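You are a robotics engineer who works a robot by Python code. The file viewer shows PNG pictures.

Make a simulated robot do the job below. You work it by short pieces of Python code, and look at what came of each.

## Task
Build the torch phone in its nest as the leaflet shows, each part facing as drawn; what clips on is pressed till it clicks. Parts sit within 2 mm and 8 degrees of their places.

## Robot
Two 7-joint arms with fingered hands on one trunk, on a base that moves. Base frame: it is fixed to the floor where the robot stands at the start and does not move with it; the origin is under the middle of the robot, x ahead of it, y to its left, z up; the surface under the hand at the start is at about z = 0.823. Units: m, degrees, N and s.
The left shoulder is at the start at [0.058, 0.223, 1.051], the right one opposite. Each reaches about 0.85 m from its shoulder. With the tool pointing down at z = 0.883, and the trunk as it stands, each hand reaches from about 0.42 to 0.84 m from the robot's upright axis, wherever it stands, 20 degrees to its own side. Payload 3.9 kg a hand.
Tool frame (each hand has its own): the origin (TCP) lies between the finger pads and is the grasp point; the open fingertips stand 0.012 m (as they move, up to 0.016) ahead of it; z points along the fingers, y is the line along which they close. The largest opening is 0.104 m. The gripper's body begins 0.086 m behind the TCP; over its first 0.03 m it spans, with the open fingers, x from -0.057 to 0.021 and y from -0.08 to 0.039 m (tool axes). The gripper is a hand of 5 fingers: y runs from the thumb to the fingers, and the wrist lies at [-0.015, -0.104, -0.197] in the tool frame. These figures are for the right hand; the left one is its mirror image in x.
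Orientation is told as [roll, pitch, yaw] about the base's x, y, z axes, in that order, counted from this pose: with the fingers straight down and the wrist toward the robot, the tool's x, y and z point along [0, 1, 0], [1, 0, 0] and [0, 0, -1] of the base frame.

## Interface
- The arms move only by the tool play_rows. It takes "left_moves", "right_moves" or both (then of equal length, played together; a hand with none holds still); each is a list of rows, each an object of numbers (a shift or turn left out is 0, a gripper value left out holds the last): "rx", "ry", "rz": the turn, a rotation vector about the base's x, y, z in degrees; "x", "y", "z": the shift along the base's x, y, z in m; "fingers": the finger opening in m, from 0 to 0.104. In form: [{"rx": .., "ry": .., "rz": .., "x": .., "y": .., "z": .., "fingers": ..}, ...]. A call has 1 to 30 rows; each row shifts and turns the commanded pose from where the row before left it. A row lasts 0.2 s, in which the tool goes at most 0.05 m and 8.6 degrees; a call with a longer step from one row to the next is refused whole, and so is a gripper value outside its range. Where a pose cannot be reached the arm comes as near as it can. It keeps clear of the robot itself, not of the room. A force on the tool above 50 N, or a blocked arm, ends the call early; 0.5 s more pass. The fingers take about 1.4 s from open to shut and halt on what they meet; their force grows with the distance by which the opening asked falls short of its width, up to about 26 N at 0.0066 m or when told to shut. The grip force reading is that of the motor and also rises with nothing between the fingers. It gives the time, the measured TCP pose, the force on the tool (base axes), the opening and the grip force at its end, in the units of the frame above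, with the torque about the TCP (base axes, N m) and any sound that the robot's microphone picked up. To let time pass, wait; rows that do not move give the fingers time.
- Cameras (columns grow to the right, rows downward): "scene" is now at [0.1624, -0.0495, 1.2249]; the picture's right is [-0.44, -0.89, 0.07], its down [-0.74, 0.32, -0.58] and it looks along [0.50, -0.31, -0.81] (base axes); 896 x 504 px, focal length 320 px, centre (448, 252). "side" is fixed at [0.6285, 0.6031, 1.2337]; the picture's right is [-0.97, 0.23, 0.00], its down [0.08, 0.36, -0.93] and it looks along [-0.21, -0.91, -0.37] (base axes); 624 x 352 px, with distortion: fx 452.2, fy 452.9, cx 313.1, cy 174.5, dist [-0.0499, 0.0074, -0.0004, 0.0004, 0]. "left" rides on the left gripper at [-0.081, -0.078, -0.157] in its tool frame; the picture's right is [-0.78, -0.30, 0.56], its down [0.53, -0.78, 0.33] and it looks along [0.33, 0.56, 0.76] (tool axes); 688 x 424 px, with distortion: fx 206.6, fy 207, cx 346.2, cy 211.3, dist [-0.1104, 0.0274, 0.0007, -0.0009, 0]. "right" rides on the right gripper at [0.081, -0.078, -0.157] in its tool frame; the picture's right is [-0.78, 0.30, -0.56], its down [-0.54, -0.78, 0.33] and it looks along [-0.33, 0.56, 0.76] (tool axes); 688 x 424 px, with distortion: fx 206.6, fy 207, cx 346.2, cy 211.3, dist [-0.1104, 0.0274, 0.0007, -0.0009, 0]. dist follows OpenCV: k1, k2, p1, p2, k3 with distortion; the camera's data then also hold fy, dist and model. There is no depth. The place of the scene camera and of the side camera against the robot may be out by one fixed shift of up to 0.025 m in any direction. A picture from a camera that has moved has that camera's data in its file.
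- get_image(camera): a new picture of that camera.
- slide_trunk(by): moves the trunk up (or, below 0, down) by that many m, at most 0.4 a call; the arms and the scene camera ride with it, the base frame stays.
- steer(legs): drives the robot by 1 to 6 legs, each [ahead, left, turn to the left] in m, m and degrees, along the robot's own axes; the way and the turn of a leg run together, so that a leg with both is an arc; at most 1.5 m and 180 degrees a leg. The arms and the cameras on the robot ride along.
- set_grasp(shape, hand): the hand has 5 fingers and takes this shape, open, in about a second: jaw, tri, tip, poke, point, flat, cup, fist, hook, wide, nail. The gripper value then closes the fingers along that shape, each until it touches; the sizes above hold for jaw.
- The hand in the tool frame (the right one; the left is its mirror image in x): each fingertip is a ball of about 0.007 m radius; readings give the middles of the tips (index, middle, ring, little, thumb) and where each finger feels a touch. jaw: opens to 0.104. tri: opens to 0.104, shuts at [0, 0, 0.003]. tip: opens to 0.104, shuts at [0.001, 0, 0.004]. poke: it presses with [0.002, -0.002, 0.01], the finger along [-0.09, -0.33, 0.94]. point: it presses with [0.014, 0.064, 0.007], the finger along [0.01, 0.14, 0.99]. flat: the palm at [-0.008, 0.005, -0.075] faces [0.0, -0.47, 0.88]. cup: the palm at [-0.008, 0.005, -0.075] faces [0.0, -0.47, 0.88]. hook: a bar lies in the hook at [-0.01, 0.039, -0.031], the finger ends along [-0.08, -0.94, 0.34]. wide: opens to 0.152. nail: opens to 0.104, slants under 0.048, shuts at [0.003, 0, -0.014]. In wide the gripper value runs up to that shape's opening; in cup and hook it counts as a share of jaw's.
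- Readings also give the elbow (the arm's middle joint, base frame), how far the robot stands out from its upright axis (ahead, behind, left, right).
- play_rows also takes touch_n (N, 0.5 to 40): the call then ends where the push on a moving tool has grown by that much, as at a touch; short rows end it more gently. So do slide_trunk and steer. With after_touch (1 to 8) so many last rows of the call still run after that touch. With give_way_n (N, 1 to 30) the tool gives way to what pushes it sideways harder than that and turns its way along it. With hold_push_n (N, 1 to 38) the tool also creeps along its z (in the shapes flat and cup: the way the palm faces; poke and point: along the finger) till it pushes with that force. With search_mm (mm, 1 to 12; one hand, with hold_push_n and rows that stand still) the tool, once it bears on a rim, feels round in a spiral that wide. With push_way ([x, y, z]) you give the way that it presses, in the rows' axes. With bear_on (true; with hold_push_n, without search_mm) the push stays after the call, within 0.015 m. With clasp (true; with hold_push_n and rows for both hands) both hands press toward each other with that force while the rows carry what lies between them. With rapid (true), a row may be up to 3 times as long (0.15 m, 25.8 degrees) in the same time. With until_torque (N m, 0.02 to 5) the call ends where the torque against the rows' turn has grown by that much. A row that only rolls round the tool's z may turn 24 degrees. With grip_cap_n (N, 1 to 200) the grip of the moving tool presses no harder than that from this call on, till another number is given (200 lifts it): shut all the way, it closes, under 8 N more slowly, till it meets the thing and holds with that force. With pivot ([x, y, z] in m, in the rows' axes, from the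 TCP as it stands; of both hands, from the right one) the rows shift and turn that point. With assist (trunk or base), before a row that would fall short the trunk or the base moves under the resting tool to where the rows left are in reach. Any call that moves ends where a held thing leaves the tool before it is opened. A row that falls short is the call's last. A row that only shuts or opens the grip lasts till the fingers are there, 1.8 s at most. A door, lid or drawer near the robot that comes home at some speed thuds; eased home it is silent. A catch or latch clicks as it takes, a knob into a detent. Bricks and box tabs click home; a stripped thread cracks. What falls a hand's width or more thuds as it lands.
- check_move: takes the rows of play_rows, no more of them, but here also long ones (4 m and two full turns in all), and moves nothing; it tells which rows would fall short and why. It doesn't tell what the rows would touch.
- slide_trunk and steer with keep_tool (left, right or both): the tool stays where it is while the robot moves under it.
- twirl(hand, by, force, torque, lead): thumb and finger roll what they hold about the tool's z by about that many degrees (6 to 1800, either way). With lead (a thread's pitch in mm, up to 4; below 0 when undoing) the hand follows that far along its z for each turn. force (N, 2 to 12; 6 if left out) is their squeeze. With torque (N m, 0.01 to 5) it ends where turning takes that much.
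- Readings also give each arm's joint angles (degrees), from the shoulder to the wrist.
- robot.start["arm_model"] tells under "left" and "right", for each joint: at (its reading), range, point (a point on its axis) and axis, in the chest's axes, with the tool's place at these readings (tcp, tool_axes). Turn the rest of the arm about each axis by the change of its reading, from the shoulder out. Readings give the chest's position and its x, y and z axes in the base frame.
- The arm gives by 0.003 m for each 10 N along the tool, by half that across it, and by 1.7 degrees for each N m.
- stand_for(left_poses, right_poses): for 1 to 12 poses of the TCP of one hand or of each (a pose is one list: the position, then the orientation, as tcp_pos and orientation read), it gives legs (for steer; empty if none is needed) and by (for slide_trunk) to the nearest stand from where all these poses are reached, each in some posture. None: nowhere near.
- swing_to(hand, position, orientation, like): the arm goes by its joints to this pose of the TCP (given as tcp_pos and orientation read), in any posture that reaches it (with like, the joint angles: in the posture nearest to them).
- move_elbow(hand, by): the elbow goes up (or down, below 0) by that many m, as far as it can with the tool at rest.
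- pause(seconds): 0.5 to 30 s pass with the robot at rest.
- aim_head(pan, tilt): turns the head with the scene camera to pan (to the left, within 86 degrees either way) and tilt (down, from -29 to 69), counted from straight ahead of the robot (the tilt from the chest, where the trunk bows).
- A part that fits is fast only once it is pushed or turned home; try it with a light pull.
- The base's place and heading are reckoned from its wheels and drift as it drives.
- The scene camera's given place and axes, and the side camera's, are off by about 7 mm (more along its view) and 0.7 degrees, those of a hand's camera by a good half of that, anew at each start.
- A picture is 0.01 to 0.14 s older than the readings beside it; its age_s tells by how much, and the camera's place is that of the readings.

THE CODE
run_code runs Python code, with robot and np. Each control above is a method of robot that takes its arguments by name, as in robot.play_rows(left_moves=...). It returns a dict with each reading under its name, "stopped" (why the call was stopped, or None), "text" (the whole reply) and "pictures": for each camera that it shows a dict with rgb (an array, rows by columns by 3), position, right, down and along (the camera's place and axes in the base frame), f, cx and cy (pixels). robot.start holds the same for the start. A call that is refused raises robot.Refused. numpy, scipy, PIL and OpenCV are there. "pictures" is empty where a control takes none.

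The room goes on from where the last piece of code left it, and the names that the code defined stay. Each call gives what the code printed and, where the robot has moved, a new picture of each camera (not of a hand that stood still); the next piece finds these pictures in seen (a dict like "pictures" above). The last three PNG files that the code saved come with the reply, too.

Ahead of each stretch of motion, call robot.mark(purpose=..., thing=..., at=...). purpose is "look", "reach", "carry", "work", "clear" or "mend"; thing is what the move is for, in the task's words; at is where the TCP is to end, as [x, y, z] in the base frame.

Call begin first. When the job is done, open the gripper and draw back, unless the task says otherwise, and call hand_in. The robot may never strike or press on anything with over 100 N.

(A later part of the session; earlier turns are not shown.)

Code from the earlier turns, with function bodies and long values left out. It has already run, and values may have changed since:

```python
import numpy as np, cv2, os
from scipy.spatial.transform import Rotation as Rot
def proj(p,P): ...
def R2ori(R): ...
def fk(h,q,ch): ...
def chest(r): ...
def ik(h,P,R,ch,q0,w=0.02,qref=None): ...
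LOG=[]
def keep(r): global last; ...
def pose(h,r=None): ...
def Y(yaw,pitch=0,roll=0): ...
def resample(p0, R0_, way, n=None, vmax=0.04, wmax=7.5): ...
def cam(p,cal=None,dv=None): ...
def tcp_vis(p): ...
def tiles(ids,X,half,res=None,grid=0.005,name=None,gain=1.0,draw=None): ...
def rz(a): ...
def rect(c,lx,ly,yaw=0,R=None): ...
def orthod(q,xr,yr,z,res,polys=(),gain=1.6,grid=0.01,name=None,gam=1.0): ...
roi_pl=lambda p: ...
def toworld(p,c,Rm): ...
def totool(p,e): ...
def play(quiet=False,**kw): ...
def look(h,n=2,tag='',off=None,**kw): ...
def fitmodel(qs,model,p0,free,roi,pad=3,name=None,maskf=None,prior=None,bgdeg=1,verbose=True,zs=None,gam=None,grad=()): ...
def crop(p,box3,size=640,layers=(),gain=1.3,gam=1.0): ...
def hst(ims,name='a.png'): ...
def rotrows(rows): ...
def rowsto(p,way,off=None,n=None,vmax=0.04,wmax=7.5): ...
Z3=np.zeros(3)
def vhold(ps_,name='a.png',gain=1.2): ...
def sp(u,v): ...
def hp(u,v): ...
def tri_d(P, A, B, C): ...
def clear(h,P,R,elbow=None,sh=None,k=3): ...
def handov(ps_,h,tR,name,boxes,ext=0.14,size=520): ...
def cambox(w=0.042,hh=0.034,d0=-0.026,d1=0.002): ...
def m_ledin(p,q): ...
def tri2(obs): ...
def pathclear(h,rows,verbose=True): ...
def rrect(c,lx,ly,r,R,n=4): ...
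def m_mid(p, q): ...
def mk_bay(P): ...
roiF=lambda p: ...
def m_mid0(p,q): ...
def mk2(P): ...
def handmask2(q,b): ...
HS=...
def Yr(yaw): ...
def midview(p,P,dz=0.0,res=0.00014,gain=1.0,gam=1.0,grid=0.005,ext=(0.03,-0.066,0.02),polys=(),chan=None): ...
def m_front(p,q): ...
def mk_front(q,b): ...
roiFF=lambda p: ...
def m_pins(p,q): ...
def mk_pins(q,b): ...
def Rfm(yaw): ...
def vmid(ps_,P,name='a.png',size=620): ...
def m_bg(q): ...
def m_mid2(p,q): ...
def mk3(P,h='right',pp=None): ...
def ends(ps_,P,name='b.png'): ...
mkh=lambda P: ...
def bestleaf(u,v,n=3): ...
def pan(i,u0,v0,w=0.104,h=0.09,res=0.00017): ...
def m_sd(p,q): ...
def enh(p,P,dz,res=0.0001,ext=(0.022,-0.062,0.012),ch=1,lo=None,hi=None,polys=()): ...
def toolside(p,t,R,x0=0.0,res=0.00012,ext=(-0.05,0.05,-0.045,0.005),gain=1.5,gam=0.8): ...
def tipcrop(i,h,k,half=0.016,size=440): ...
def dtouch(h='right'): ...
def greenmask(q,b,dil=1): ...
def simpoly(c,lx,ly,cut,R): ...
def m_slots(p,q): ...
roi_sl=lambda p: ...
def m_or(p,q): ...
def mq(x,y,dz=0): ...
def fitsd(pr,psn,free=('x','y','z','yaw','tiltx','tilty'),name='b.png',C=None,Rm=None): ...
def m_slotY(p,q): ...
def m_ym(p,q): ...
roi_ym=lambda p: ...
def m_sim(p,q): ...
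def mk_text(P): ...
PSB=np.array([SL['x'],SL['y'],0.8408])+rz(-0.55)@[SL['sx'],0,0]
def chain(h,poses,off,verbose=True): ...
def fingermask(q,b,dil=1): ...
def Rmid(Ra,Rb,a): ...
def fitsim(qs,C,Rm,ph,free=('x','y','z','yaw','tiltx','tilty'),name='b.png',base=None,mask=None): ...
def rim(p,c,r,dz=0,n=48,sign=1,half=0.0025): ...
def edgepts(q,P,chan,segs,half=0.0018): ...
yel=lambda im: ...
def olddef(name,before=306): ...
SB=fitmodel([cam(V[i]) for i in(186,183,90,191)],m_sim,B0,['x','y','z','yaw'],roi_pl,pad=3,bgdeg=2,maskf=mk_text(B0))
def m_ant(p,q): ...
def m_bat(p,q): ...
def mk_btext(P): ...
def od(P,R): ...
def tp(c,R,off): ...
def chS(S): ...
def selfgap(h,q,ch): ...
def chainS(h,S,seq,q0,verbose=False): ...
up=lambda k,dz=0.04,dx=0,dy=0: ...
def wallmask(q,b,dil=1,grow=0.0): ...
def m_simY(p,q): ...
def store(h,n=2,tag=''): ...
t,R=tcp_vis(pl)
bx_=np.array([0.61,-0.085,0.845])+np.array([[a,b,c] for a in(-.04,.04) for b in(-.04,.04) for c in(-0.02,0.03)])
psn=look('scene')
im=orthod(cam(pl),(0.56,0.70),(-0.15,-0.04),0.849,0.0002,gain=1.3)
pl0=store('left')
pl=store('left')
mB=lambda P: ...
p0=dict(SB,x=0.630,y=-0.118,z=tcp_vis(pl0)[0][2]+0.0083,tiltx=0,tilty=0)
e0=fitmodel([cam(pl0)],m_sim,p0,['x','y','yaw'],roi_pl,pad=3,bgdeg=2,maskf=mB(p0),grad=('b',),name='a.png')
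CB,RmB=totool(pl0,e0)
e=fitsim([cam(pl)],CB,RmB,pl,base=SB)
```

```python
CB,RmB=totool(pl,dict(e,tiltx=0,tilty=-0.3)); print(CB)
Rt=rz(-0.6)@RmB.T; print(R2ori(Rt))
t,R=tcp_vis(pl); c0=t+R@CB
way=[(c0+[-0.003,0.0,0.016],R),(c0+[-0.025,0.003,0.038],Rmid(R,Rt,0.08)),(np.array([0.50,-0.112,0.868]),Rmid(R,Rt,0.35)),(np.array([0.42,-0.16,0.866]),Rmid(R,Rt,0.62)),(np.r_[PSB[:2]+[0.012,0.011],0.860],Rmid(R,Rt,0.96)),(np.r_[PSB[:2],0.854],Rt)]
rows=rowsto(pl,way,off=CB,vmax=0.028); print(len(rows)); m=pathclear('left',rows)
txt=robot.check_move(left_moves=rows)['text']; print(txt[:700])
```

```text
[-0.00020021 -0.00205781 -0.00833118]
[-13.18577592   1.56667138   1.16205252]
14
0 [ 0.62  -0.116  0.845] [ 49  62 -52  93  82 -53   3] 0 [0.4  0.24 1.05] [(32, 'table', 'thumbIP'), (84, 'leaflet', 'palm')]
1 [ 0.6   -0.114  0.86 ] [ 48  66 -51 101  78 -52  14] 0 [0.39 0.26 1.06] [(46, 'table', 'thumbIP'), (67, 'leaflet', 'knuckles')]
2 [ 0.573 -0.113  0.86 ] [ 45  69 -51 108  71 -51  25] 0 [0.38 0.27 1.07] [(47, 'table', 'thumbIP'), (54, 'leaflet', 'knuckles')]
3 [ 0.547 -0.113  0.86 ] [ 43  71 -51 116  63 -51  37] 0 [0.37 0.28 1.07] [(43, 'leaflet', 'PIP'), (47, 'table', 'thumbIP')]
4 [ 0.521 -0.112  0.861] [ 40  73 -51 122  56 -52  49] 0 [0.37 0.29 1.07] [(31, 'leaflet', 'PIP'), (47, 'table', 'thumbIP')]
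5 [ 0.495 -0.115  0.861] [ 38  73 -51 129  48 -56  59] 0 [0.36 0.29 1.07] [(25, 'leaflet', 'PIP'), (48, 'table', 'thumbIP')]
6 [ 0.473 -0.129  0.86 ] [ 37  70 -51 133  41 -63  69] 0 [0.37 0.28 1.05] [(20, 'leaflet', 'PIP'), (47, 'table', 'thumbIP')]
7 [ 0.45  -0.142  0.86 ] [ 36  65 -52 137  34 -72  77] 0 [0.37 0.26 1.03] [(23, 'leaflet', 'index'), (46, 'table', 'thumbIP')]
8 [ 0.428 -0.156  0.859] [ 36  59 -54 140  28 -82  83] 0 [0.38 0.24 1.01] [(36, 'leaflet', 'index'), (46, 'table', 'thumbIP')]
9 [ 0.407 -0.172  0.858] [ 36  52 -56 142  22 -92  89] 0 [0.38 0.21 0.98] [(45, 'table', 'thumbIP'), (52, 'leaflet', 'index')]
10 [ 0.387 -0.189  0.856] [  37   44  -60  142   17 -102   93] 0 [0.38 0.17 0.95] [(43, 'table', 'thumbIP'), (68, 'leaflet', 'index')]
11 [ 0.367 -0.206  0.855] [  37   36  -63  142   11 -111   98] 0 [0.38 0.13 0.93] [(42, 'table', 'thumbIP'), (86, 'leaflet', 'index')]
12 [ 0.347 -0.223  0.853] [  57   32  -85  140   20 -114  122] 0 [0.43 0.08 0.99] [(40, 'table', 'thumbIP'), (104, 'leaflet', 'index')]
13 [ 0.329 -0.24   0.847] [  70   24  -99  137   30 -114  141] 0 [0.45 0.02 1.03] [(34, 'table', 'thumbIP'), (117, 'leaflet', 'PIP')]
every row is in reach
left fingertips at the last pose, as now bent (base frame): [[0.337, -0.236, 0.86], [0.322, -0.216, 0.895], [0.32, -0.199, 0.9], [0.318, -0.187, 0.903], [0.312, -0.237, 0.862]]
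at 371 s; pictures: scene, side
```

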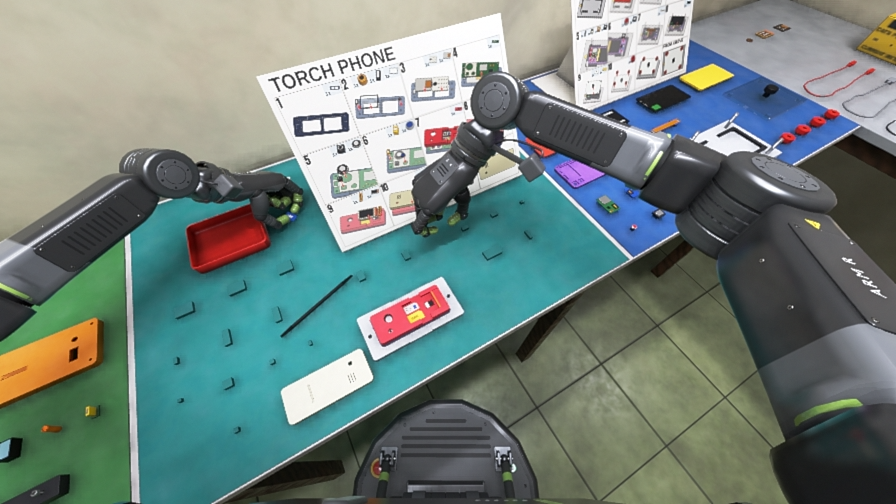

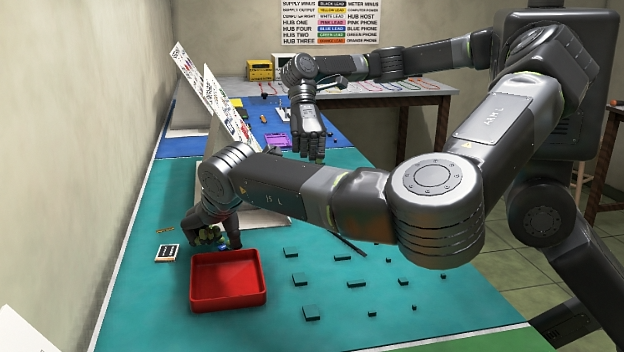

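```python
R1=Rmid(R,Rt,0.62); c1=np.array([0.415,-0.158,0.868])
rows=rowsto(pl,way[:3]+[(c1,R1)],off=CB,vmax=0.03)
rows+=rotrows(resample(c1-R1@CB,R1,[(np.r_[PSB[:2]+[0.004,0.004],0.864]-Rt@CB,Rt),(np.r_[PSB[:2],0.856]-Rt@CB,Rt)],vmax=0.016))
print(len(rows),min(pathclear('left',rows,False)),robot.check_move(left_moves=rows)['text'][:60])
r=play(left_moves=rows); dtouch('left'); print(last['left_joint angles'],last['left_elbow'])
pl=look('left',off=CB); pr=look('right',off=Z3); psn=look('scene')
e=fitsim([cam(pl),cam(pr)],CB,RmB,pl,base=SB); print(PSB)
box=PSB+np.array([[a,b,c] for a in(-.035,.03) for b in(-.035,.035) for c in(0,0.02)])
hst([crop(pl,box,size=600,gain=1.0),crop(psn,box,size=600,gain=1.0),crop(pr,box,size=500,gain=1.0)],'a.png')
```

```text
17 22 every row is in reach
left fingertips at the last pose, as n
t=374.2 stopped=stopped in row 16 (left hand): the held thing left the tool; the commanded pose is now the measured one
 left pos [0.3503, -0.2118, 0.8588] ori [-13.4, 1.3, -3.5] F [0.2, -0.1, 0.7] meanF None gap 0.0 grip 0.1
   tips [-0.0055, 0.005, -0.0135] [-0.003, -0.0095, -0.0146] touch None
 stopped in row 16 (left hand): the held thing left the tool; the commanded pose is now the measured one
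   d None None
[44.5, 32.7, -72.2, 141.2, 13.3, -114.9, 107.6] [0.3946, 0.0987, 0.9475]
view 349 left n 11 med 0.08 max 0.18 edges 60 0.06 [-0.05  0.1  -1.02] [ 3.8 -6.7 -0.9] ['screwR', 'covhole']
  tcp [ 0.3538 -0.2215  0.8584] [-13.39, 1.42, -4.36] point [ 0.35208 -0.21965  0.86656] vis-cmd [0. 0. 0.]
view 350 right n 2 med 0.01 max 0.01 edges 71 0.06 [-0.09  0.1  -1.14] [-1.1 -7.7  0.1] ['screwR']
  tcp [ 0.412  -0.3504  0.8849] [0.44, 0.08, 89.84] point [ 0.41195 -0.35038  0.88492] vis-cmd [0. 0. 0.]
view 351 scene n 21 med 0.10 max 0.27 edges 53 0.09 [-0.02  0.07 -1.4 ] [10.2  0.7 -0.3] ['screwR']
pred {'x': 0.35208, 'y': -0.21965, 'z': 0.86656, 'tiltx': -0.20066, 'tilty': -0.15144, 'yaw': -6.11866}
x=347.48(0.29) y=-225.71(1.21) z=866.63(0.41) yaw=1.95(2.92) tiltx=0.39(3.05) tilty=23.82(1.81) rms 5.0
[ 0.32583358 -0.2412507   0.8408    ]
at 374 s; pictures: scene, left, side, b.png, a.png
```

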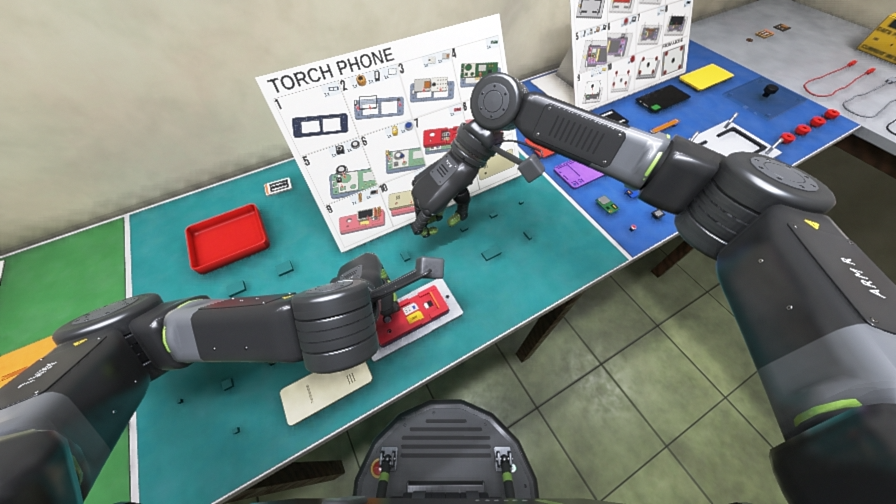

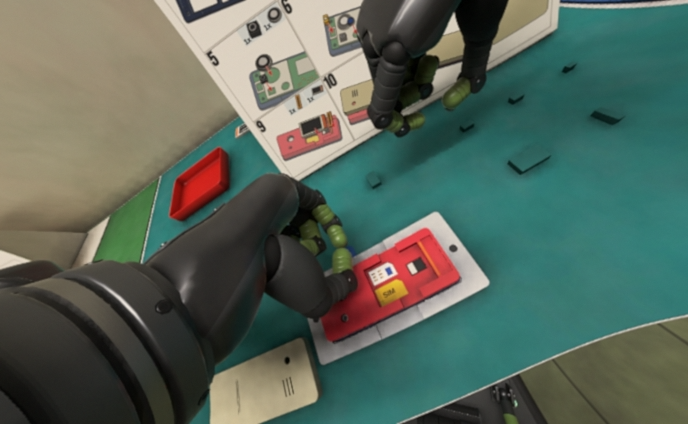

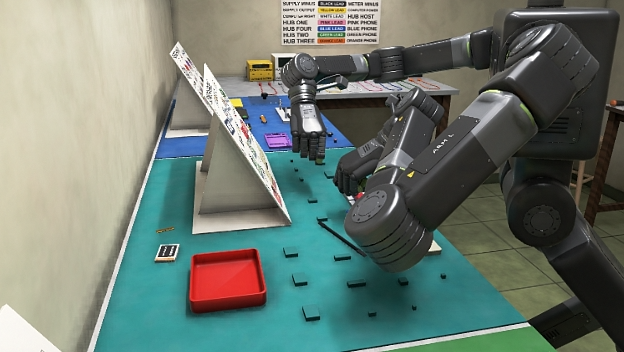

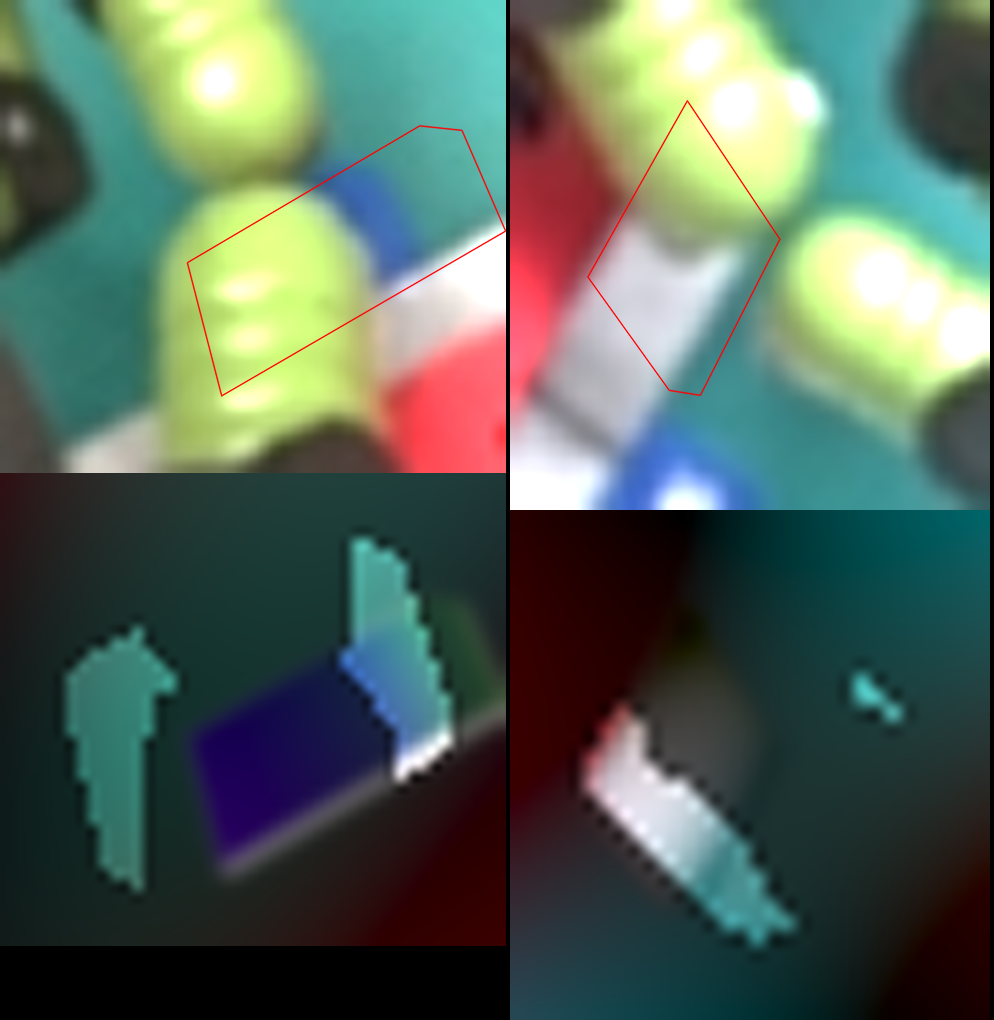

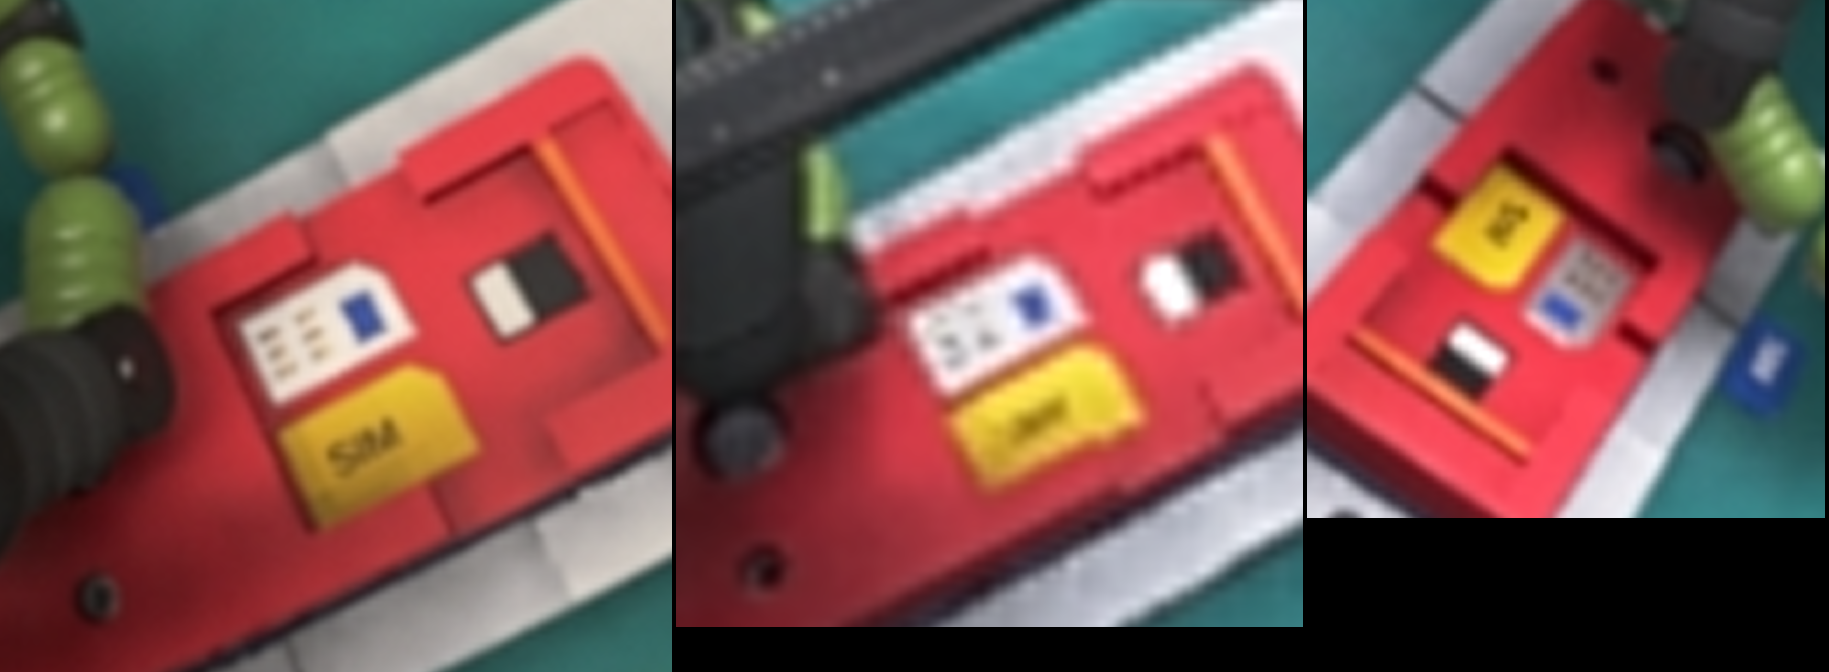

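```python
tiles([pr['i'],pl['i'],psn['i']],np.array([0.364,-0.21,0.8244]),0.03,name='a.png',gain=1.3)
for r_ in LOG[-2:]: print(r_['chest position'],r_['right_tcp_pos'],r_['robot x, y, heading'],r_['head pan, tilt'])
print(LOG[-3]['chest position'],LOG[-3]['right_tcp_pos'])
```

```text
[0.0076, -0.1256, 1.1579] [0.4113, -0.3415, 0.8851] [0.0148, -0.1311, -28.7] [0.0, 55.0]
[0.0076, -0.1244, 1.1588] [0.4105, -0.3407, 0.885] [0.0148, -0.1312, -28.7] [0.0, 55.0]
[0.0093, -0.1258, 1.1576] [0.4113, -0.3416, 0.885]
at 374 s; pictures: a.png
```

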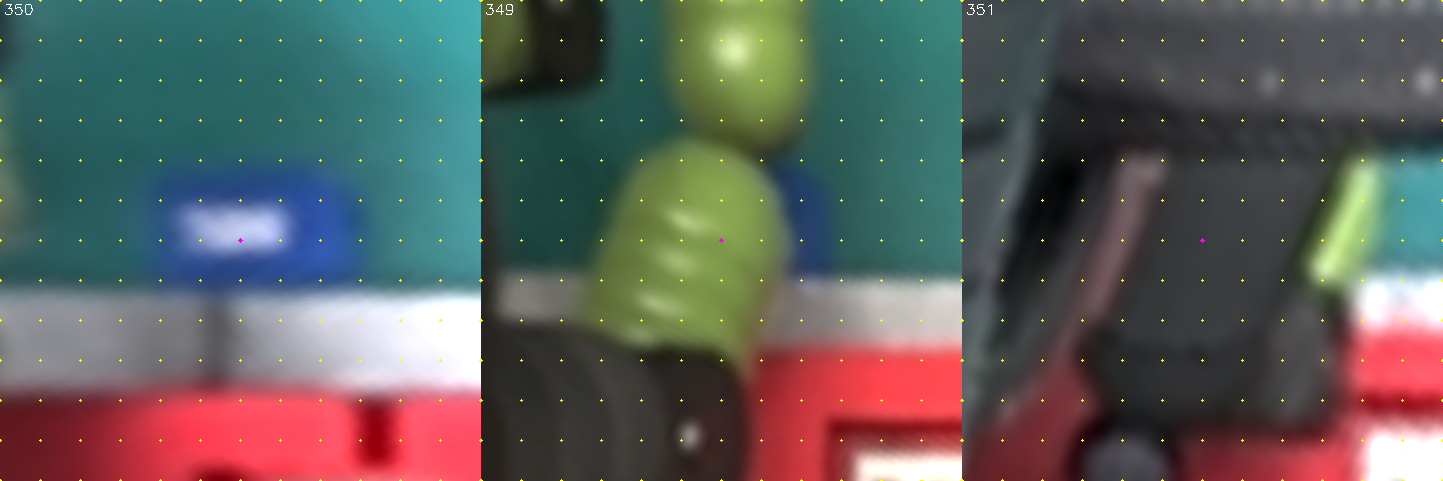

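```python
def nestmask(q,b):
    top=rect([0.3171,-0.2349,0.8337],0.0795,0.163,yaw=-0.4); P=np.vstack([top,top-[0,0,0.010]])
    m=np.zeros((b[3]-b[1],b[2]-b[0]),np.uint8); cv2.fillConvexPoly(m,cv2.convexHull(np.round((proj(q,P)-b[:2])*16).astype(np.int32)),1,shift=4)
    return cv2.dilate(m,np.ones((3,3),np.uint8))>0
p0=dict(SB,x=0.365,y=-0.2115,z=0.8243,yaw=-1,tiltx=0,tilty=0)
SB2=fitmodel([cam(pr)],m_sim,p0,['x','y','yaw'],roi_pl,pad=3,bgdeg=2,maskf=lambda q,b:mk_text(p0)(q,b)|nestmask(q,b),grad=('b',),name='a.png')
OFFL2=np.array([-0.001,-0.0012,-0.008])   # point on the contact line
cb2=np.array([SB2['x']+0.003,SB2['y'],0.8243]); RR=Y(90+SB2['yaw'],0.9,13)
n=12
tl,Rl=tcp_vis(pl)
L=rowsto(pl,[(tl+[0.012,0.025,0.018],Y(-14,1,-11),0.016),(np.array([0.46,-0.04,0.905]),Y(-73),0.016)],off=Z3,n=9)+[dict()]*(n-9)
t,R=tcp_vis(pr); c0=t+R@OFFL2
Rr=[dict(fingers=0.027)]*3+rowsto(pr,[(cb2+[0.012,-0.035,0.042],Y(90,0.9,11),0.027),(cb2+[0.002,-0.002,0.028],RR,0.027),(cb2+[0.001,0,0.0135],RR,0.027)],off=OFFL2,n=n-3)
print(min(pathclear('left',L,False)),min(pathclear('right',Rr,False)),robot.check_move(left_moves=L,right_moves=Rr)['text'][:200])
a=tl.copy(); b_=t.copy()
for u,v in zip(L,Rr):
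    a=a+[u.get(k,0) for k in 'xyz']; b_=b_+[v.get(k,0) for k in 'xyz']; print(np.round(a,3),np.round(b_,3),round(np.linalg.norm(a-b_),3))
```

```text
x=364.99(0.29) y=-211.17(0.25) yaw=2.09(1.54) rms 1.9
60 17 left hand would fall short: row 1, 2, 3, 4, 5, 6, 7, 8, 9 (row 1: joint 4 at its end (1 is at the shoulder); short by 0.007 m and 2.0 degrees; another posture of the arm reaches the last pose; with as
[ 0.363 -0.202  0.872] [ 0.412 -0.35   0.885] 0.157
[ 0.374 -0.182  0.879] [ 0.412 -0.35   0.885] 0.173
[ 0.386 -0.161  0.883] [ 0.412 -0.35   0.885] 0.191
[ 0.397 -0.141  0.886] [ 0.406 -0.333  0.881] 0.193
[ 0.409 -0.12   0.89 ] [ 0.4   -0.317  0.876] 0.197
[ 0.421 -0.099  0.894] [ 0.394 -0.3    0.872] 0.203
[ 0.433 -0.079  0.898] [ 0.388 -0.283  0.868] 0.211
[ 0.444 -0.058  0.901] [ 0.382 -0.266  0.864] 0.22
[ 0.456 -0.038  0.905] [ 0.376 -0.249  0.859] 0.23
[ 0.456 -0.038  0.905] [ 0.371 -0.233  0.853] 0.219
[ 0.456 -0.038  0.905] [ 0.365 -0.216  0.846] 0.209
[ 0.456 -0.038  0.905] [ 0.363 -0.211  0.83 ] 0.21
at 374 s; pictures: scene, side, a.png
```

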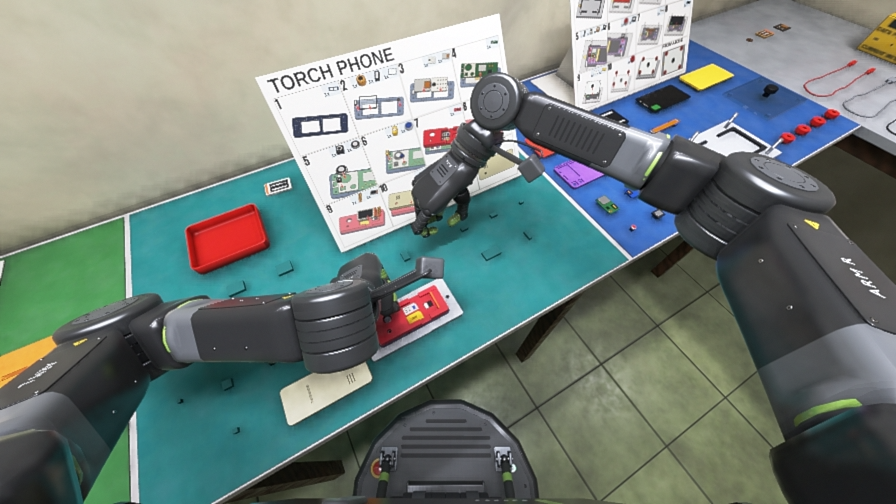

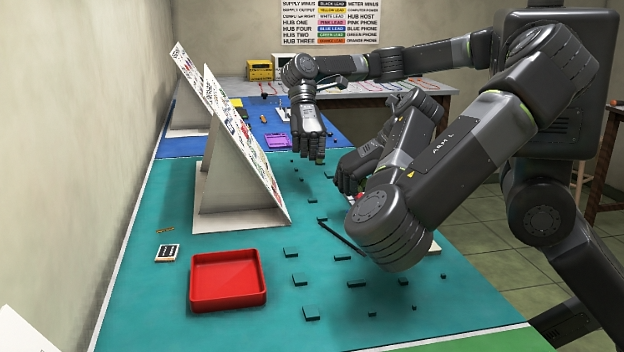

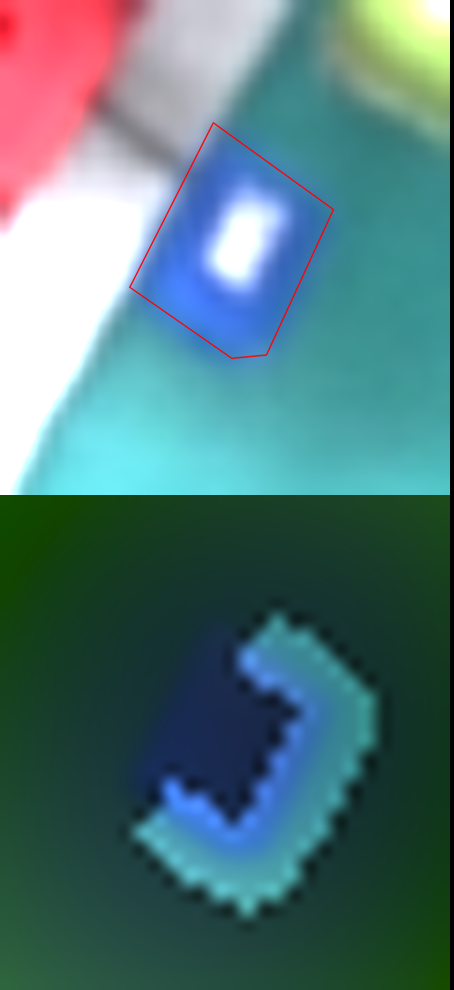

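```python
n=12
L=rowsto(pl,[(np.array([0.375,-0.212,0.866]),Y(-12,1,-11),0.016),(np.array([0.425,-0.175,0.88]),Y(-32,0,-6),0.016),(np.array([0.455,-0.11,0.895]),Y(-56,0,-2),0.016),(np.array([0.475,-0.04,0.905]),Y(-73),0.016)],off=Z3,n=10)+[dict()]*2
RR=Y(90.5,0.9,13)
Rr=[dict(fingers=0.027)]*4+rowsto(pr,[(cb2+[0.012,-0.045,0.044],Y(90,0.9,11),0.027),(cb2+[0.002,-0.003,0.028],RR,0.027),(cb2+[0.001,0,0.0125],RR,0.027)],off=OFFL2,n=n-4)
txt=robot.check_move(left_moves=L,right_moves=Rr)['text']; m=min(pathclear('left',L,False)); print(m,txt[:200])
qL=np.array(last['left_joint angles']); qR=np.array(last['right_joint angles']); ch=chest(last)
def spheres(h,P,R,el):
    m=np.array([1,1,1]) if h=='right' else np.array([-1,1,1])
    C=[P+R@(np.array(a[1])*m) for a in HS]; rr=[a[2] for a in HS]; W=C[7]
    for s in np.linspace(0.15,1,7): C.append(W+(el-W)*s); rr.append(0.042+0.012*s)
    return np.array(C),np.array(rr)
def armgap(L,Rr):
    st={h:[*pose(h),np.array(last[h+'_joint angles'])] for h in('left','right')}; ch=chest(last); out=[]
    for u,v in zip(L,Rr):
        S={}
        for h,w in(('left',u),('right',v)):
            s=st[h]; s[0]=s[0]+[w.get(k,0) for k in 'xyz']; s[1]=Rot.from_rotvec(np.radians([w.get(k,0) for k in('rx','ry','rz')])).as_matrix()@s[1]
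            s[2]=ik(h,s[0],s[1],ch,s[2])[0]; S[h]=spheres(h,s[0],s[1],fk(h,s[2],ch)[2][3])
        out.append(round(1e3*(np.linalg.norm(S['left'][0][:,None]-S['right'][0][None],axis=2)-S['left'][1][:,None]-S['right'][1][None]).min()))
    return out
g=armgap(L,Rr); print(g)
if txt.startswith('every') and m>15 and min(g)>25:
    robot.mark(purpose='mend',thing='blue SIM card',at=[0.365,-0.210,0.816])
    r=play(left_moves=L,right_moves=Rr,grip_cap_n=5)
    pr=look('right',off=OFFL2); psn=look('scene'); pl=look('left',off=Z3)
    SB2=fitmodel([cam(pr),cam(pl)],m_sim,SB2,['x','y','yaw'],roi_pl,pad=3,bgdeg=2,maskf=lambda q,b:mk_text(SB2)(q,b)|nestmask(q,b)|fingermask(q,b),grad=('b',),name='a.png')
```

```text
50 every row is in reach
left fingertips at the last pose, as now bent (base frame): [[0.465, -0.035, 0.918], [0.476, -0.022, 0.952], [0.49, -0.014, 0.961], [0.5, -0.01, 0.967], [0.463, -0.021, 0.92]]
ri
[57, 65, 75, 81, 75, 71, 69, 72, 81, 92, 80, 80]
t=377.1 stopped=None
 left pos [0.4684, -0.0278, 0.9065] ori [-0.1, -0.1, -72.3] F [0.7, -0.1, -0.2] meanF None gap 0.0157 grip 0.0
   tips [-0.0029, 0.0152, -0.0137] [-0.0029, -0.0161, -0.0154] touch None
 right pos [0.3604, -0.2025, 0.8294] ori [12.9, 1.0, 91.3] F [-0.2, -0.5, 0.7] meanF None gap 0.0268 grip 0.3
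   tips [0.0022, 0.021, -0.013] [0.002, -0.022, -0.0155] touch None
view 352 right n 3 med 0.05 max 0.14 edges 79 0.09 [-0.22 -0.02 -1.27] [ 0.2 -4.5  0.3] ['screwR', 'covhole', 'covgrill']
  tcp [ 0.3649 -0.2086  0.8293] [12.85, 1.12, 90.16] point [ 0.36764 -0.20969  0.8369 ] vis-cmd [1.5 2.4 0.1]
view 353 scene n 20 med 0.10 max 0.24 edges 80 0.09 [-0.07  0.   -1.33] [ 9.1  2.5 -0.3] ['screwL', 'screwR', 'covhole', 'covgrill', 'spudL']
view 354 left n 24 med 0.10 max 1.09 edges 72 0.12 [-0.06  0.06 -1.19] [ 8.2 -7.  -0.2] ['screwL', 'covhole', 'covgrill', 'spudL', 'spudR']
  tcp [ 0.4764 -0.0372  0.9047] [0.0, -0.08, -73.48] point [ 0.47643 -0.03716  0.90474] vis-cmd [ 5.2  0.4 -0.3]
x=365.13(0.28) y=-211.32(0.25) yaw=3.78(1.66) rms 4.9
at 377 s; pictures: scene, right, left, side, a.png
```

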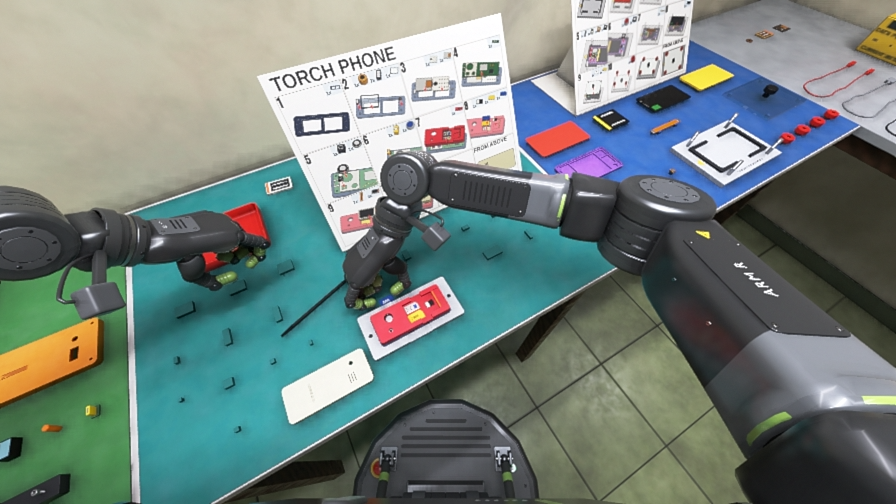

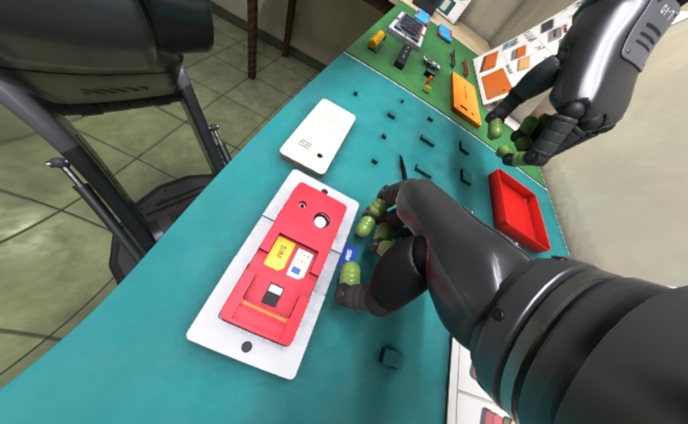

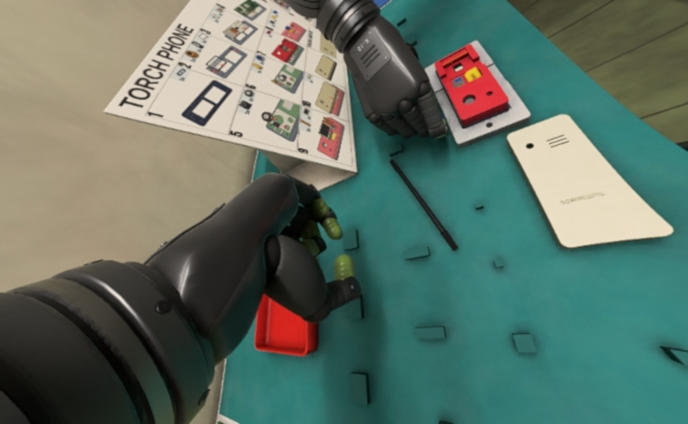

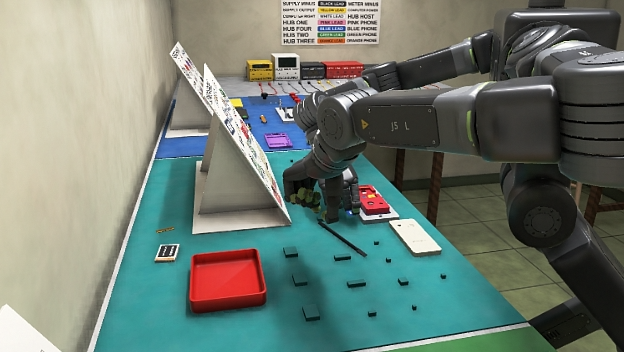

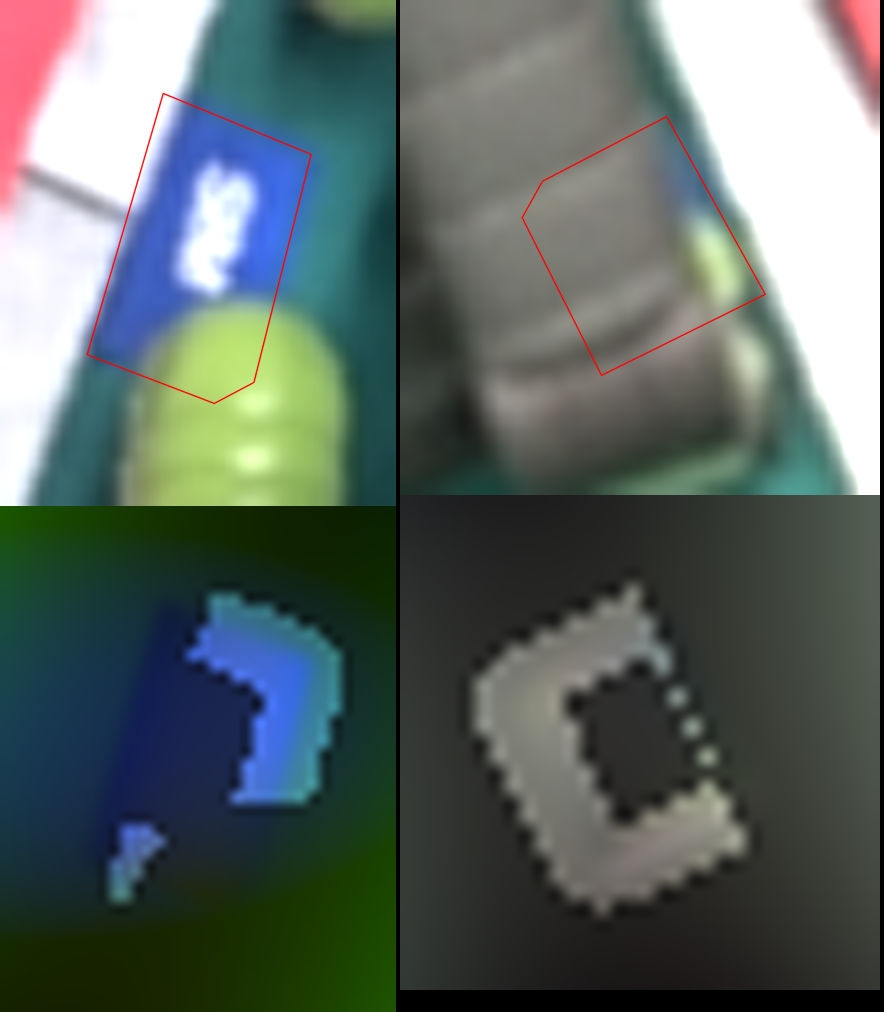

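```python
r=play(right_moves=[dict(x=0.0005,y=-0.0015,z=-0.006),dict(z=-0.0045)])
r=play(right_moves=[dict(z=-0.001),dict(),dict(),dict()],hold_push_n=3,push_way=[0,0,-1]); dtouch()
pr=look('right',off=OFFL2)
box=np.array([0.365,-0.211,0.8245])+np.array([[a,b,c] for a in(-.02,.02) for b in(-.04,.04) for c in(0,0.02)])
hst([crop(pr,box,size=700,gain=1.1)],'a.png')
```

```text
t=378.0 stopped=None
 right pos [0.3633, -0.2028, 0.8192] ori [12.8, 1.0, 91.3] F [-0.4, -0.1, -0.2] meanF None gap 0.0268 grip 0.0
   tips [0.0022, 0.021, -0.013] [0.002, -0.022, -0.0155] touch None
t=379.0 stopped=None
 right pos [0.3621, -0.2032, 0.8154] ori [12.8, 0.9, 91.3] F [-1.0, -1.3, 4.1] meanF [-0.63, 0.22, 2.47] gap 0.0271 grip 0.2
   tips [0.0027, 0.0211, -0.014] [0.002, -0.022, -0.0155] touch [[-0.0016, 0.0178, -0.0088], None, None, None, [-0.0025, -0.0199, -0.007]]
   d [-4.3 -3.3  5.2] [-4.5  2.1  8.5]
view 355 right n 4 med 0.16 max 0.85 edges 73 0.07 [-0.21  0.06 -1.23] [ 1.2 -4.8  1.2] ['screwR', 'covhole', 'covgrill', 'spudL']
  tcp [ 0.3656 -0.2104  0.8161] [12.91, 1.13, 90.15] point [ 0.36834 -0.21149  0.82374] vis-cmd [0. 0. 0.]
at 379 s; pictures: scene, right, side, a.png
```

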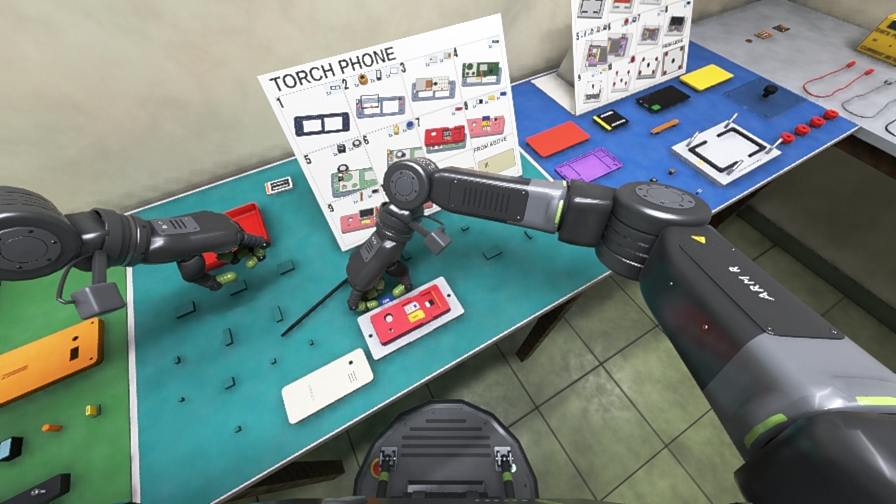

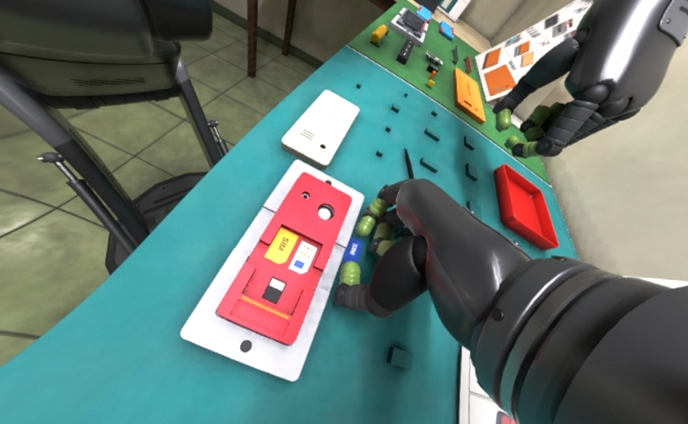

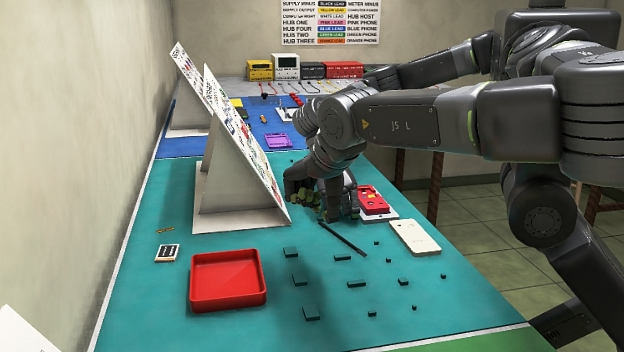

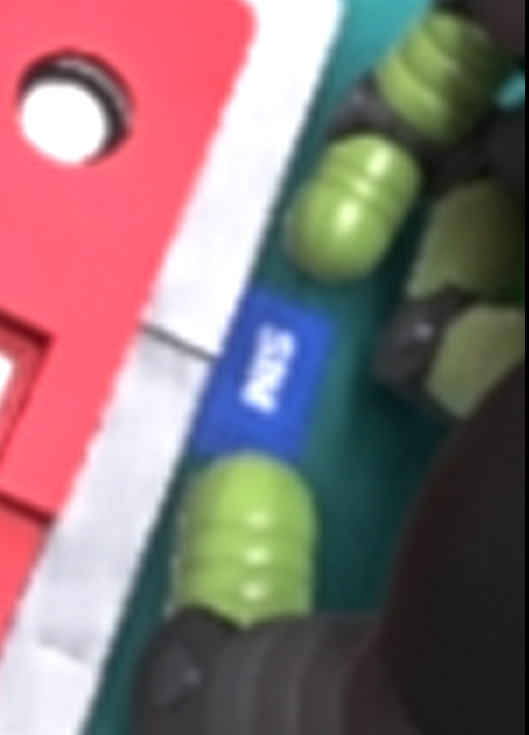

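```python
r=play(right_moves=[dict(fingers=0.0,x=-0.0005),dict(),dict()],hold_push_n=3,push_way=[0,0,-1],grip_cap_n=2.5); dtouch()
NM=['covhole','covgrill','screwR','screwL']
pr0=look('right',off=OFFL2,names=NM)
if 0.018<last['right_finger_gap']<0.023:
    robot.mark(purpose='carry',thing='blue SIM card',at=[0.326,-0.240,0.840])
    r=play(right_moves=[dict(z=0.0008),dict(z=0.001),dict(z=0.002,x=0.0003),dict(z=0.003,x=0.0003)]); dtouch()
pr=look('right',off=OFFL2,names=NM); psn=look('scene')
p0=dict(SB2,x=0.3655,yaw=1,tiltx=0,tilty=0)
mN=lambda P:(lambda q,b:mk_text(P)(q,b)|nestmask(q,b)|fingermask(q,b))
e0=fitmodel([cam(pr0)],m_sim,p0,['x','y','yaw'],roi_pl,pad=3,bgdeg=2,maskf=mN(p0),grad=('b',),name='a.png')
CB,RmB=totool(pr0,e0); print(CB)
p0=dict(e0); p0.update(toworld(pr,CB,RmB))
e=fitsim([cam(pr),cam(psn)],CB,RmB,pr,base=SB,mask=mN(p0))
```

```text
t=380.2 stopped=None
 right pos [0.3618, -0.203, 0.8154] ori [12.8, 0.9, 91.3] F [0.8, -1.4, 5.3] meanF [0.57, -0.45, 3.43] gap 0.0199 grip 2.9
   tips [0.0032, 0.017, -0.0146] [0.0016, -0.0201, -0.0151] touch [[-0.0012, 0.0141, -0.0081], None, None, None, [-0.001, -0.0144, -0.0075]]
   d [-4.4 -2.9  6.5] [-2.6  5.7  7.6]
view 356 right n 3 med 0.07 max 0.18 edges 72 0.07 [-0.15 -0.04 -1.21] [ 1.  -4.9  0.8] ['screwR', 'covhole', 'covgrill']
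  tcp [ 0.3653 -0.2102  0.816 ] [12.79, 1.09, 90.15] point [ 0.36809 -0.21122  0.82365] vis-cmd [0. 0. 0.]
t=381.4 stopped=None
 right pos [0.361, -0.2027, 0.8217] ori [12.8, 1.0, 91.3] F [0.0, 0.8, -0.1] meanF None gap 0.0192 grip 2.6
   tips [0.0031, 0.0176, -0.0136] [0.0023, -0.019, -0.0139] touch [[-0.0018, 0.0121, -0.0078], None, None, None, [-0.0011, -0.0133, -0.0067]]
   d [-4.9 -5.5  5.8] [-3.4  5.7  7.2]
view 357 right n 3 med 0.08 max 0.14 edges 75 0.08 [-0.2  -0.03 -1.3 ] [ 0.4 -5.6  0.8] ['screwR', 'covhole', 'covgrill']
  tcp [ 0.3661 -0.2107  0.8212] [12.76, 1.11, 90.15] point [ 0.36884 -0.21174  0.82884] vis-cmd [ 0.2 -0.5 -1.6]
view 358 scene n 22 med 0.13 max 0.53 edges 80 0.09 [-0.07 -0.   -1.32] [ 8.9  2.5 -0.2] ['screwL', 'screwR', 'covhole', 'covgrill', 'spudL']
x=364.21(0.46) y=-214.92(0.34) yaw=-0.98(3.15) rms 8.4
[ 0.00292073 -0.00490204 -0.00770444]
pred {'x': 0.36496, 'y': -0.21544, 'z': 0.82949, 'tiltx': -0.02084, 'tilty': -0.03263, 'yaw': -0.98803}
x=365.25(0.87) y=-215.71(0.69) z=829.23(1.44) yaw=-2.14(4.27) tiltx=-0.15(4.66) tilty=-1.67(9.09) rms 17.0
at 381 s; pictures: scene, right, side, a.png, b.png
```

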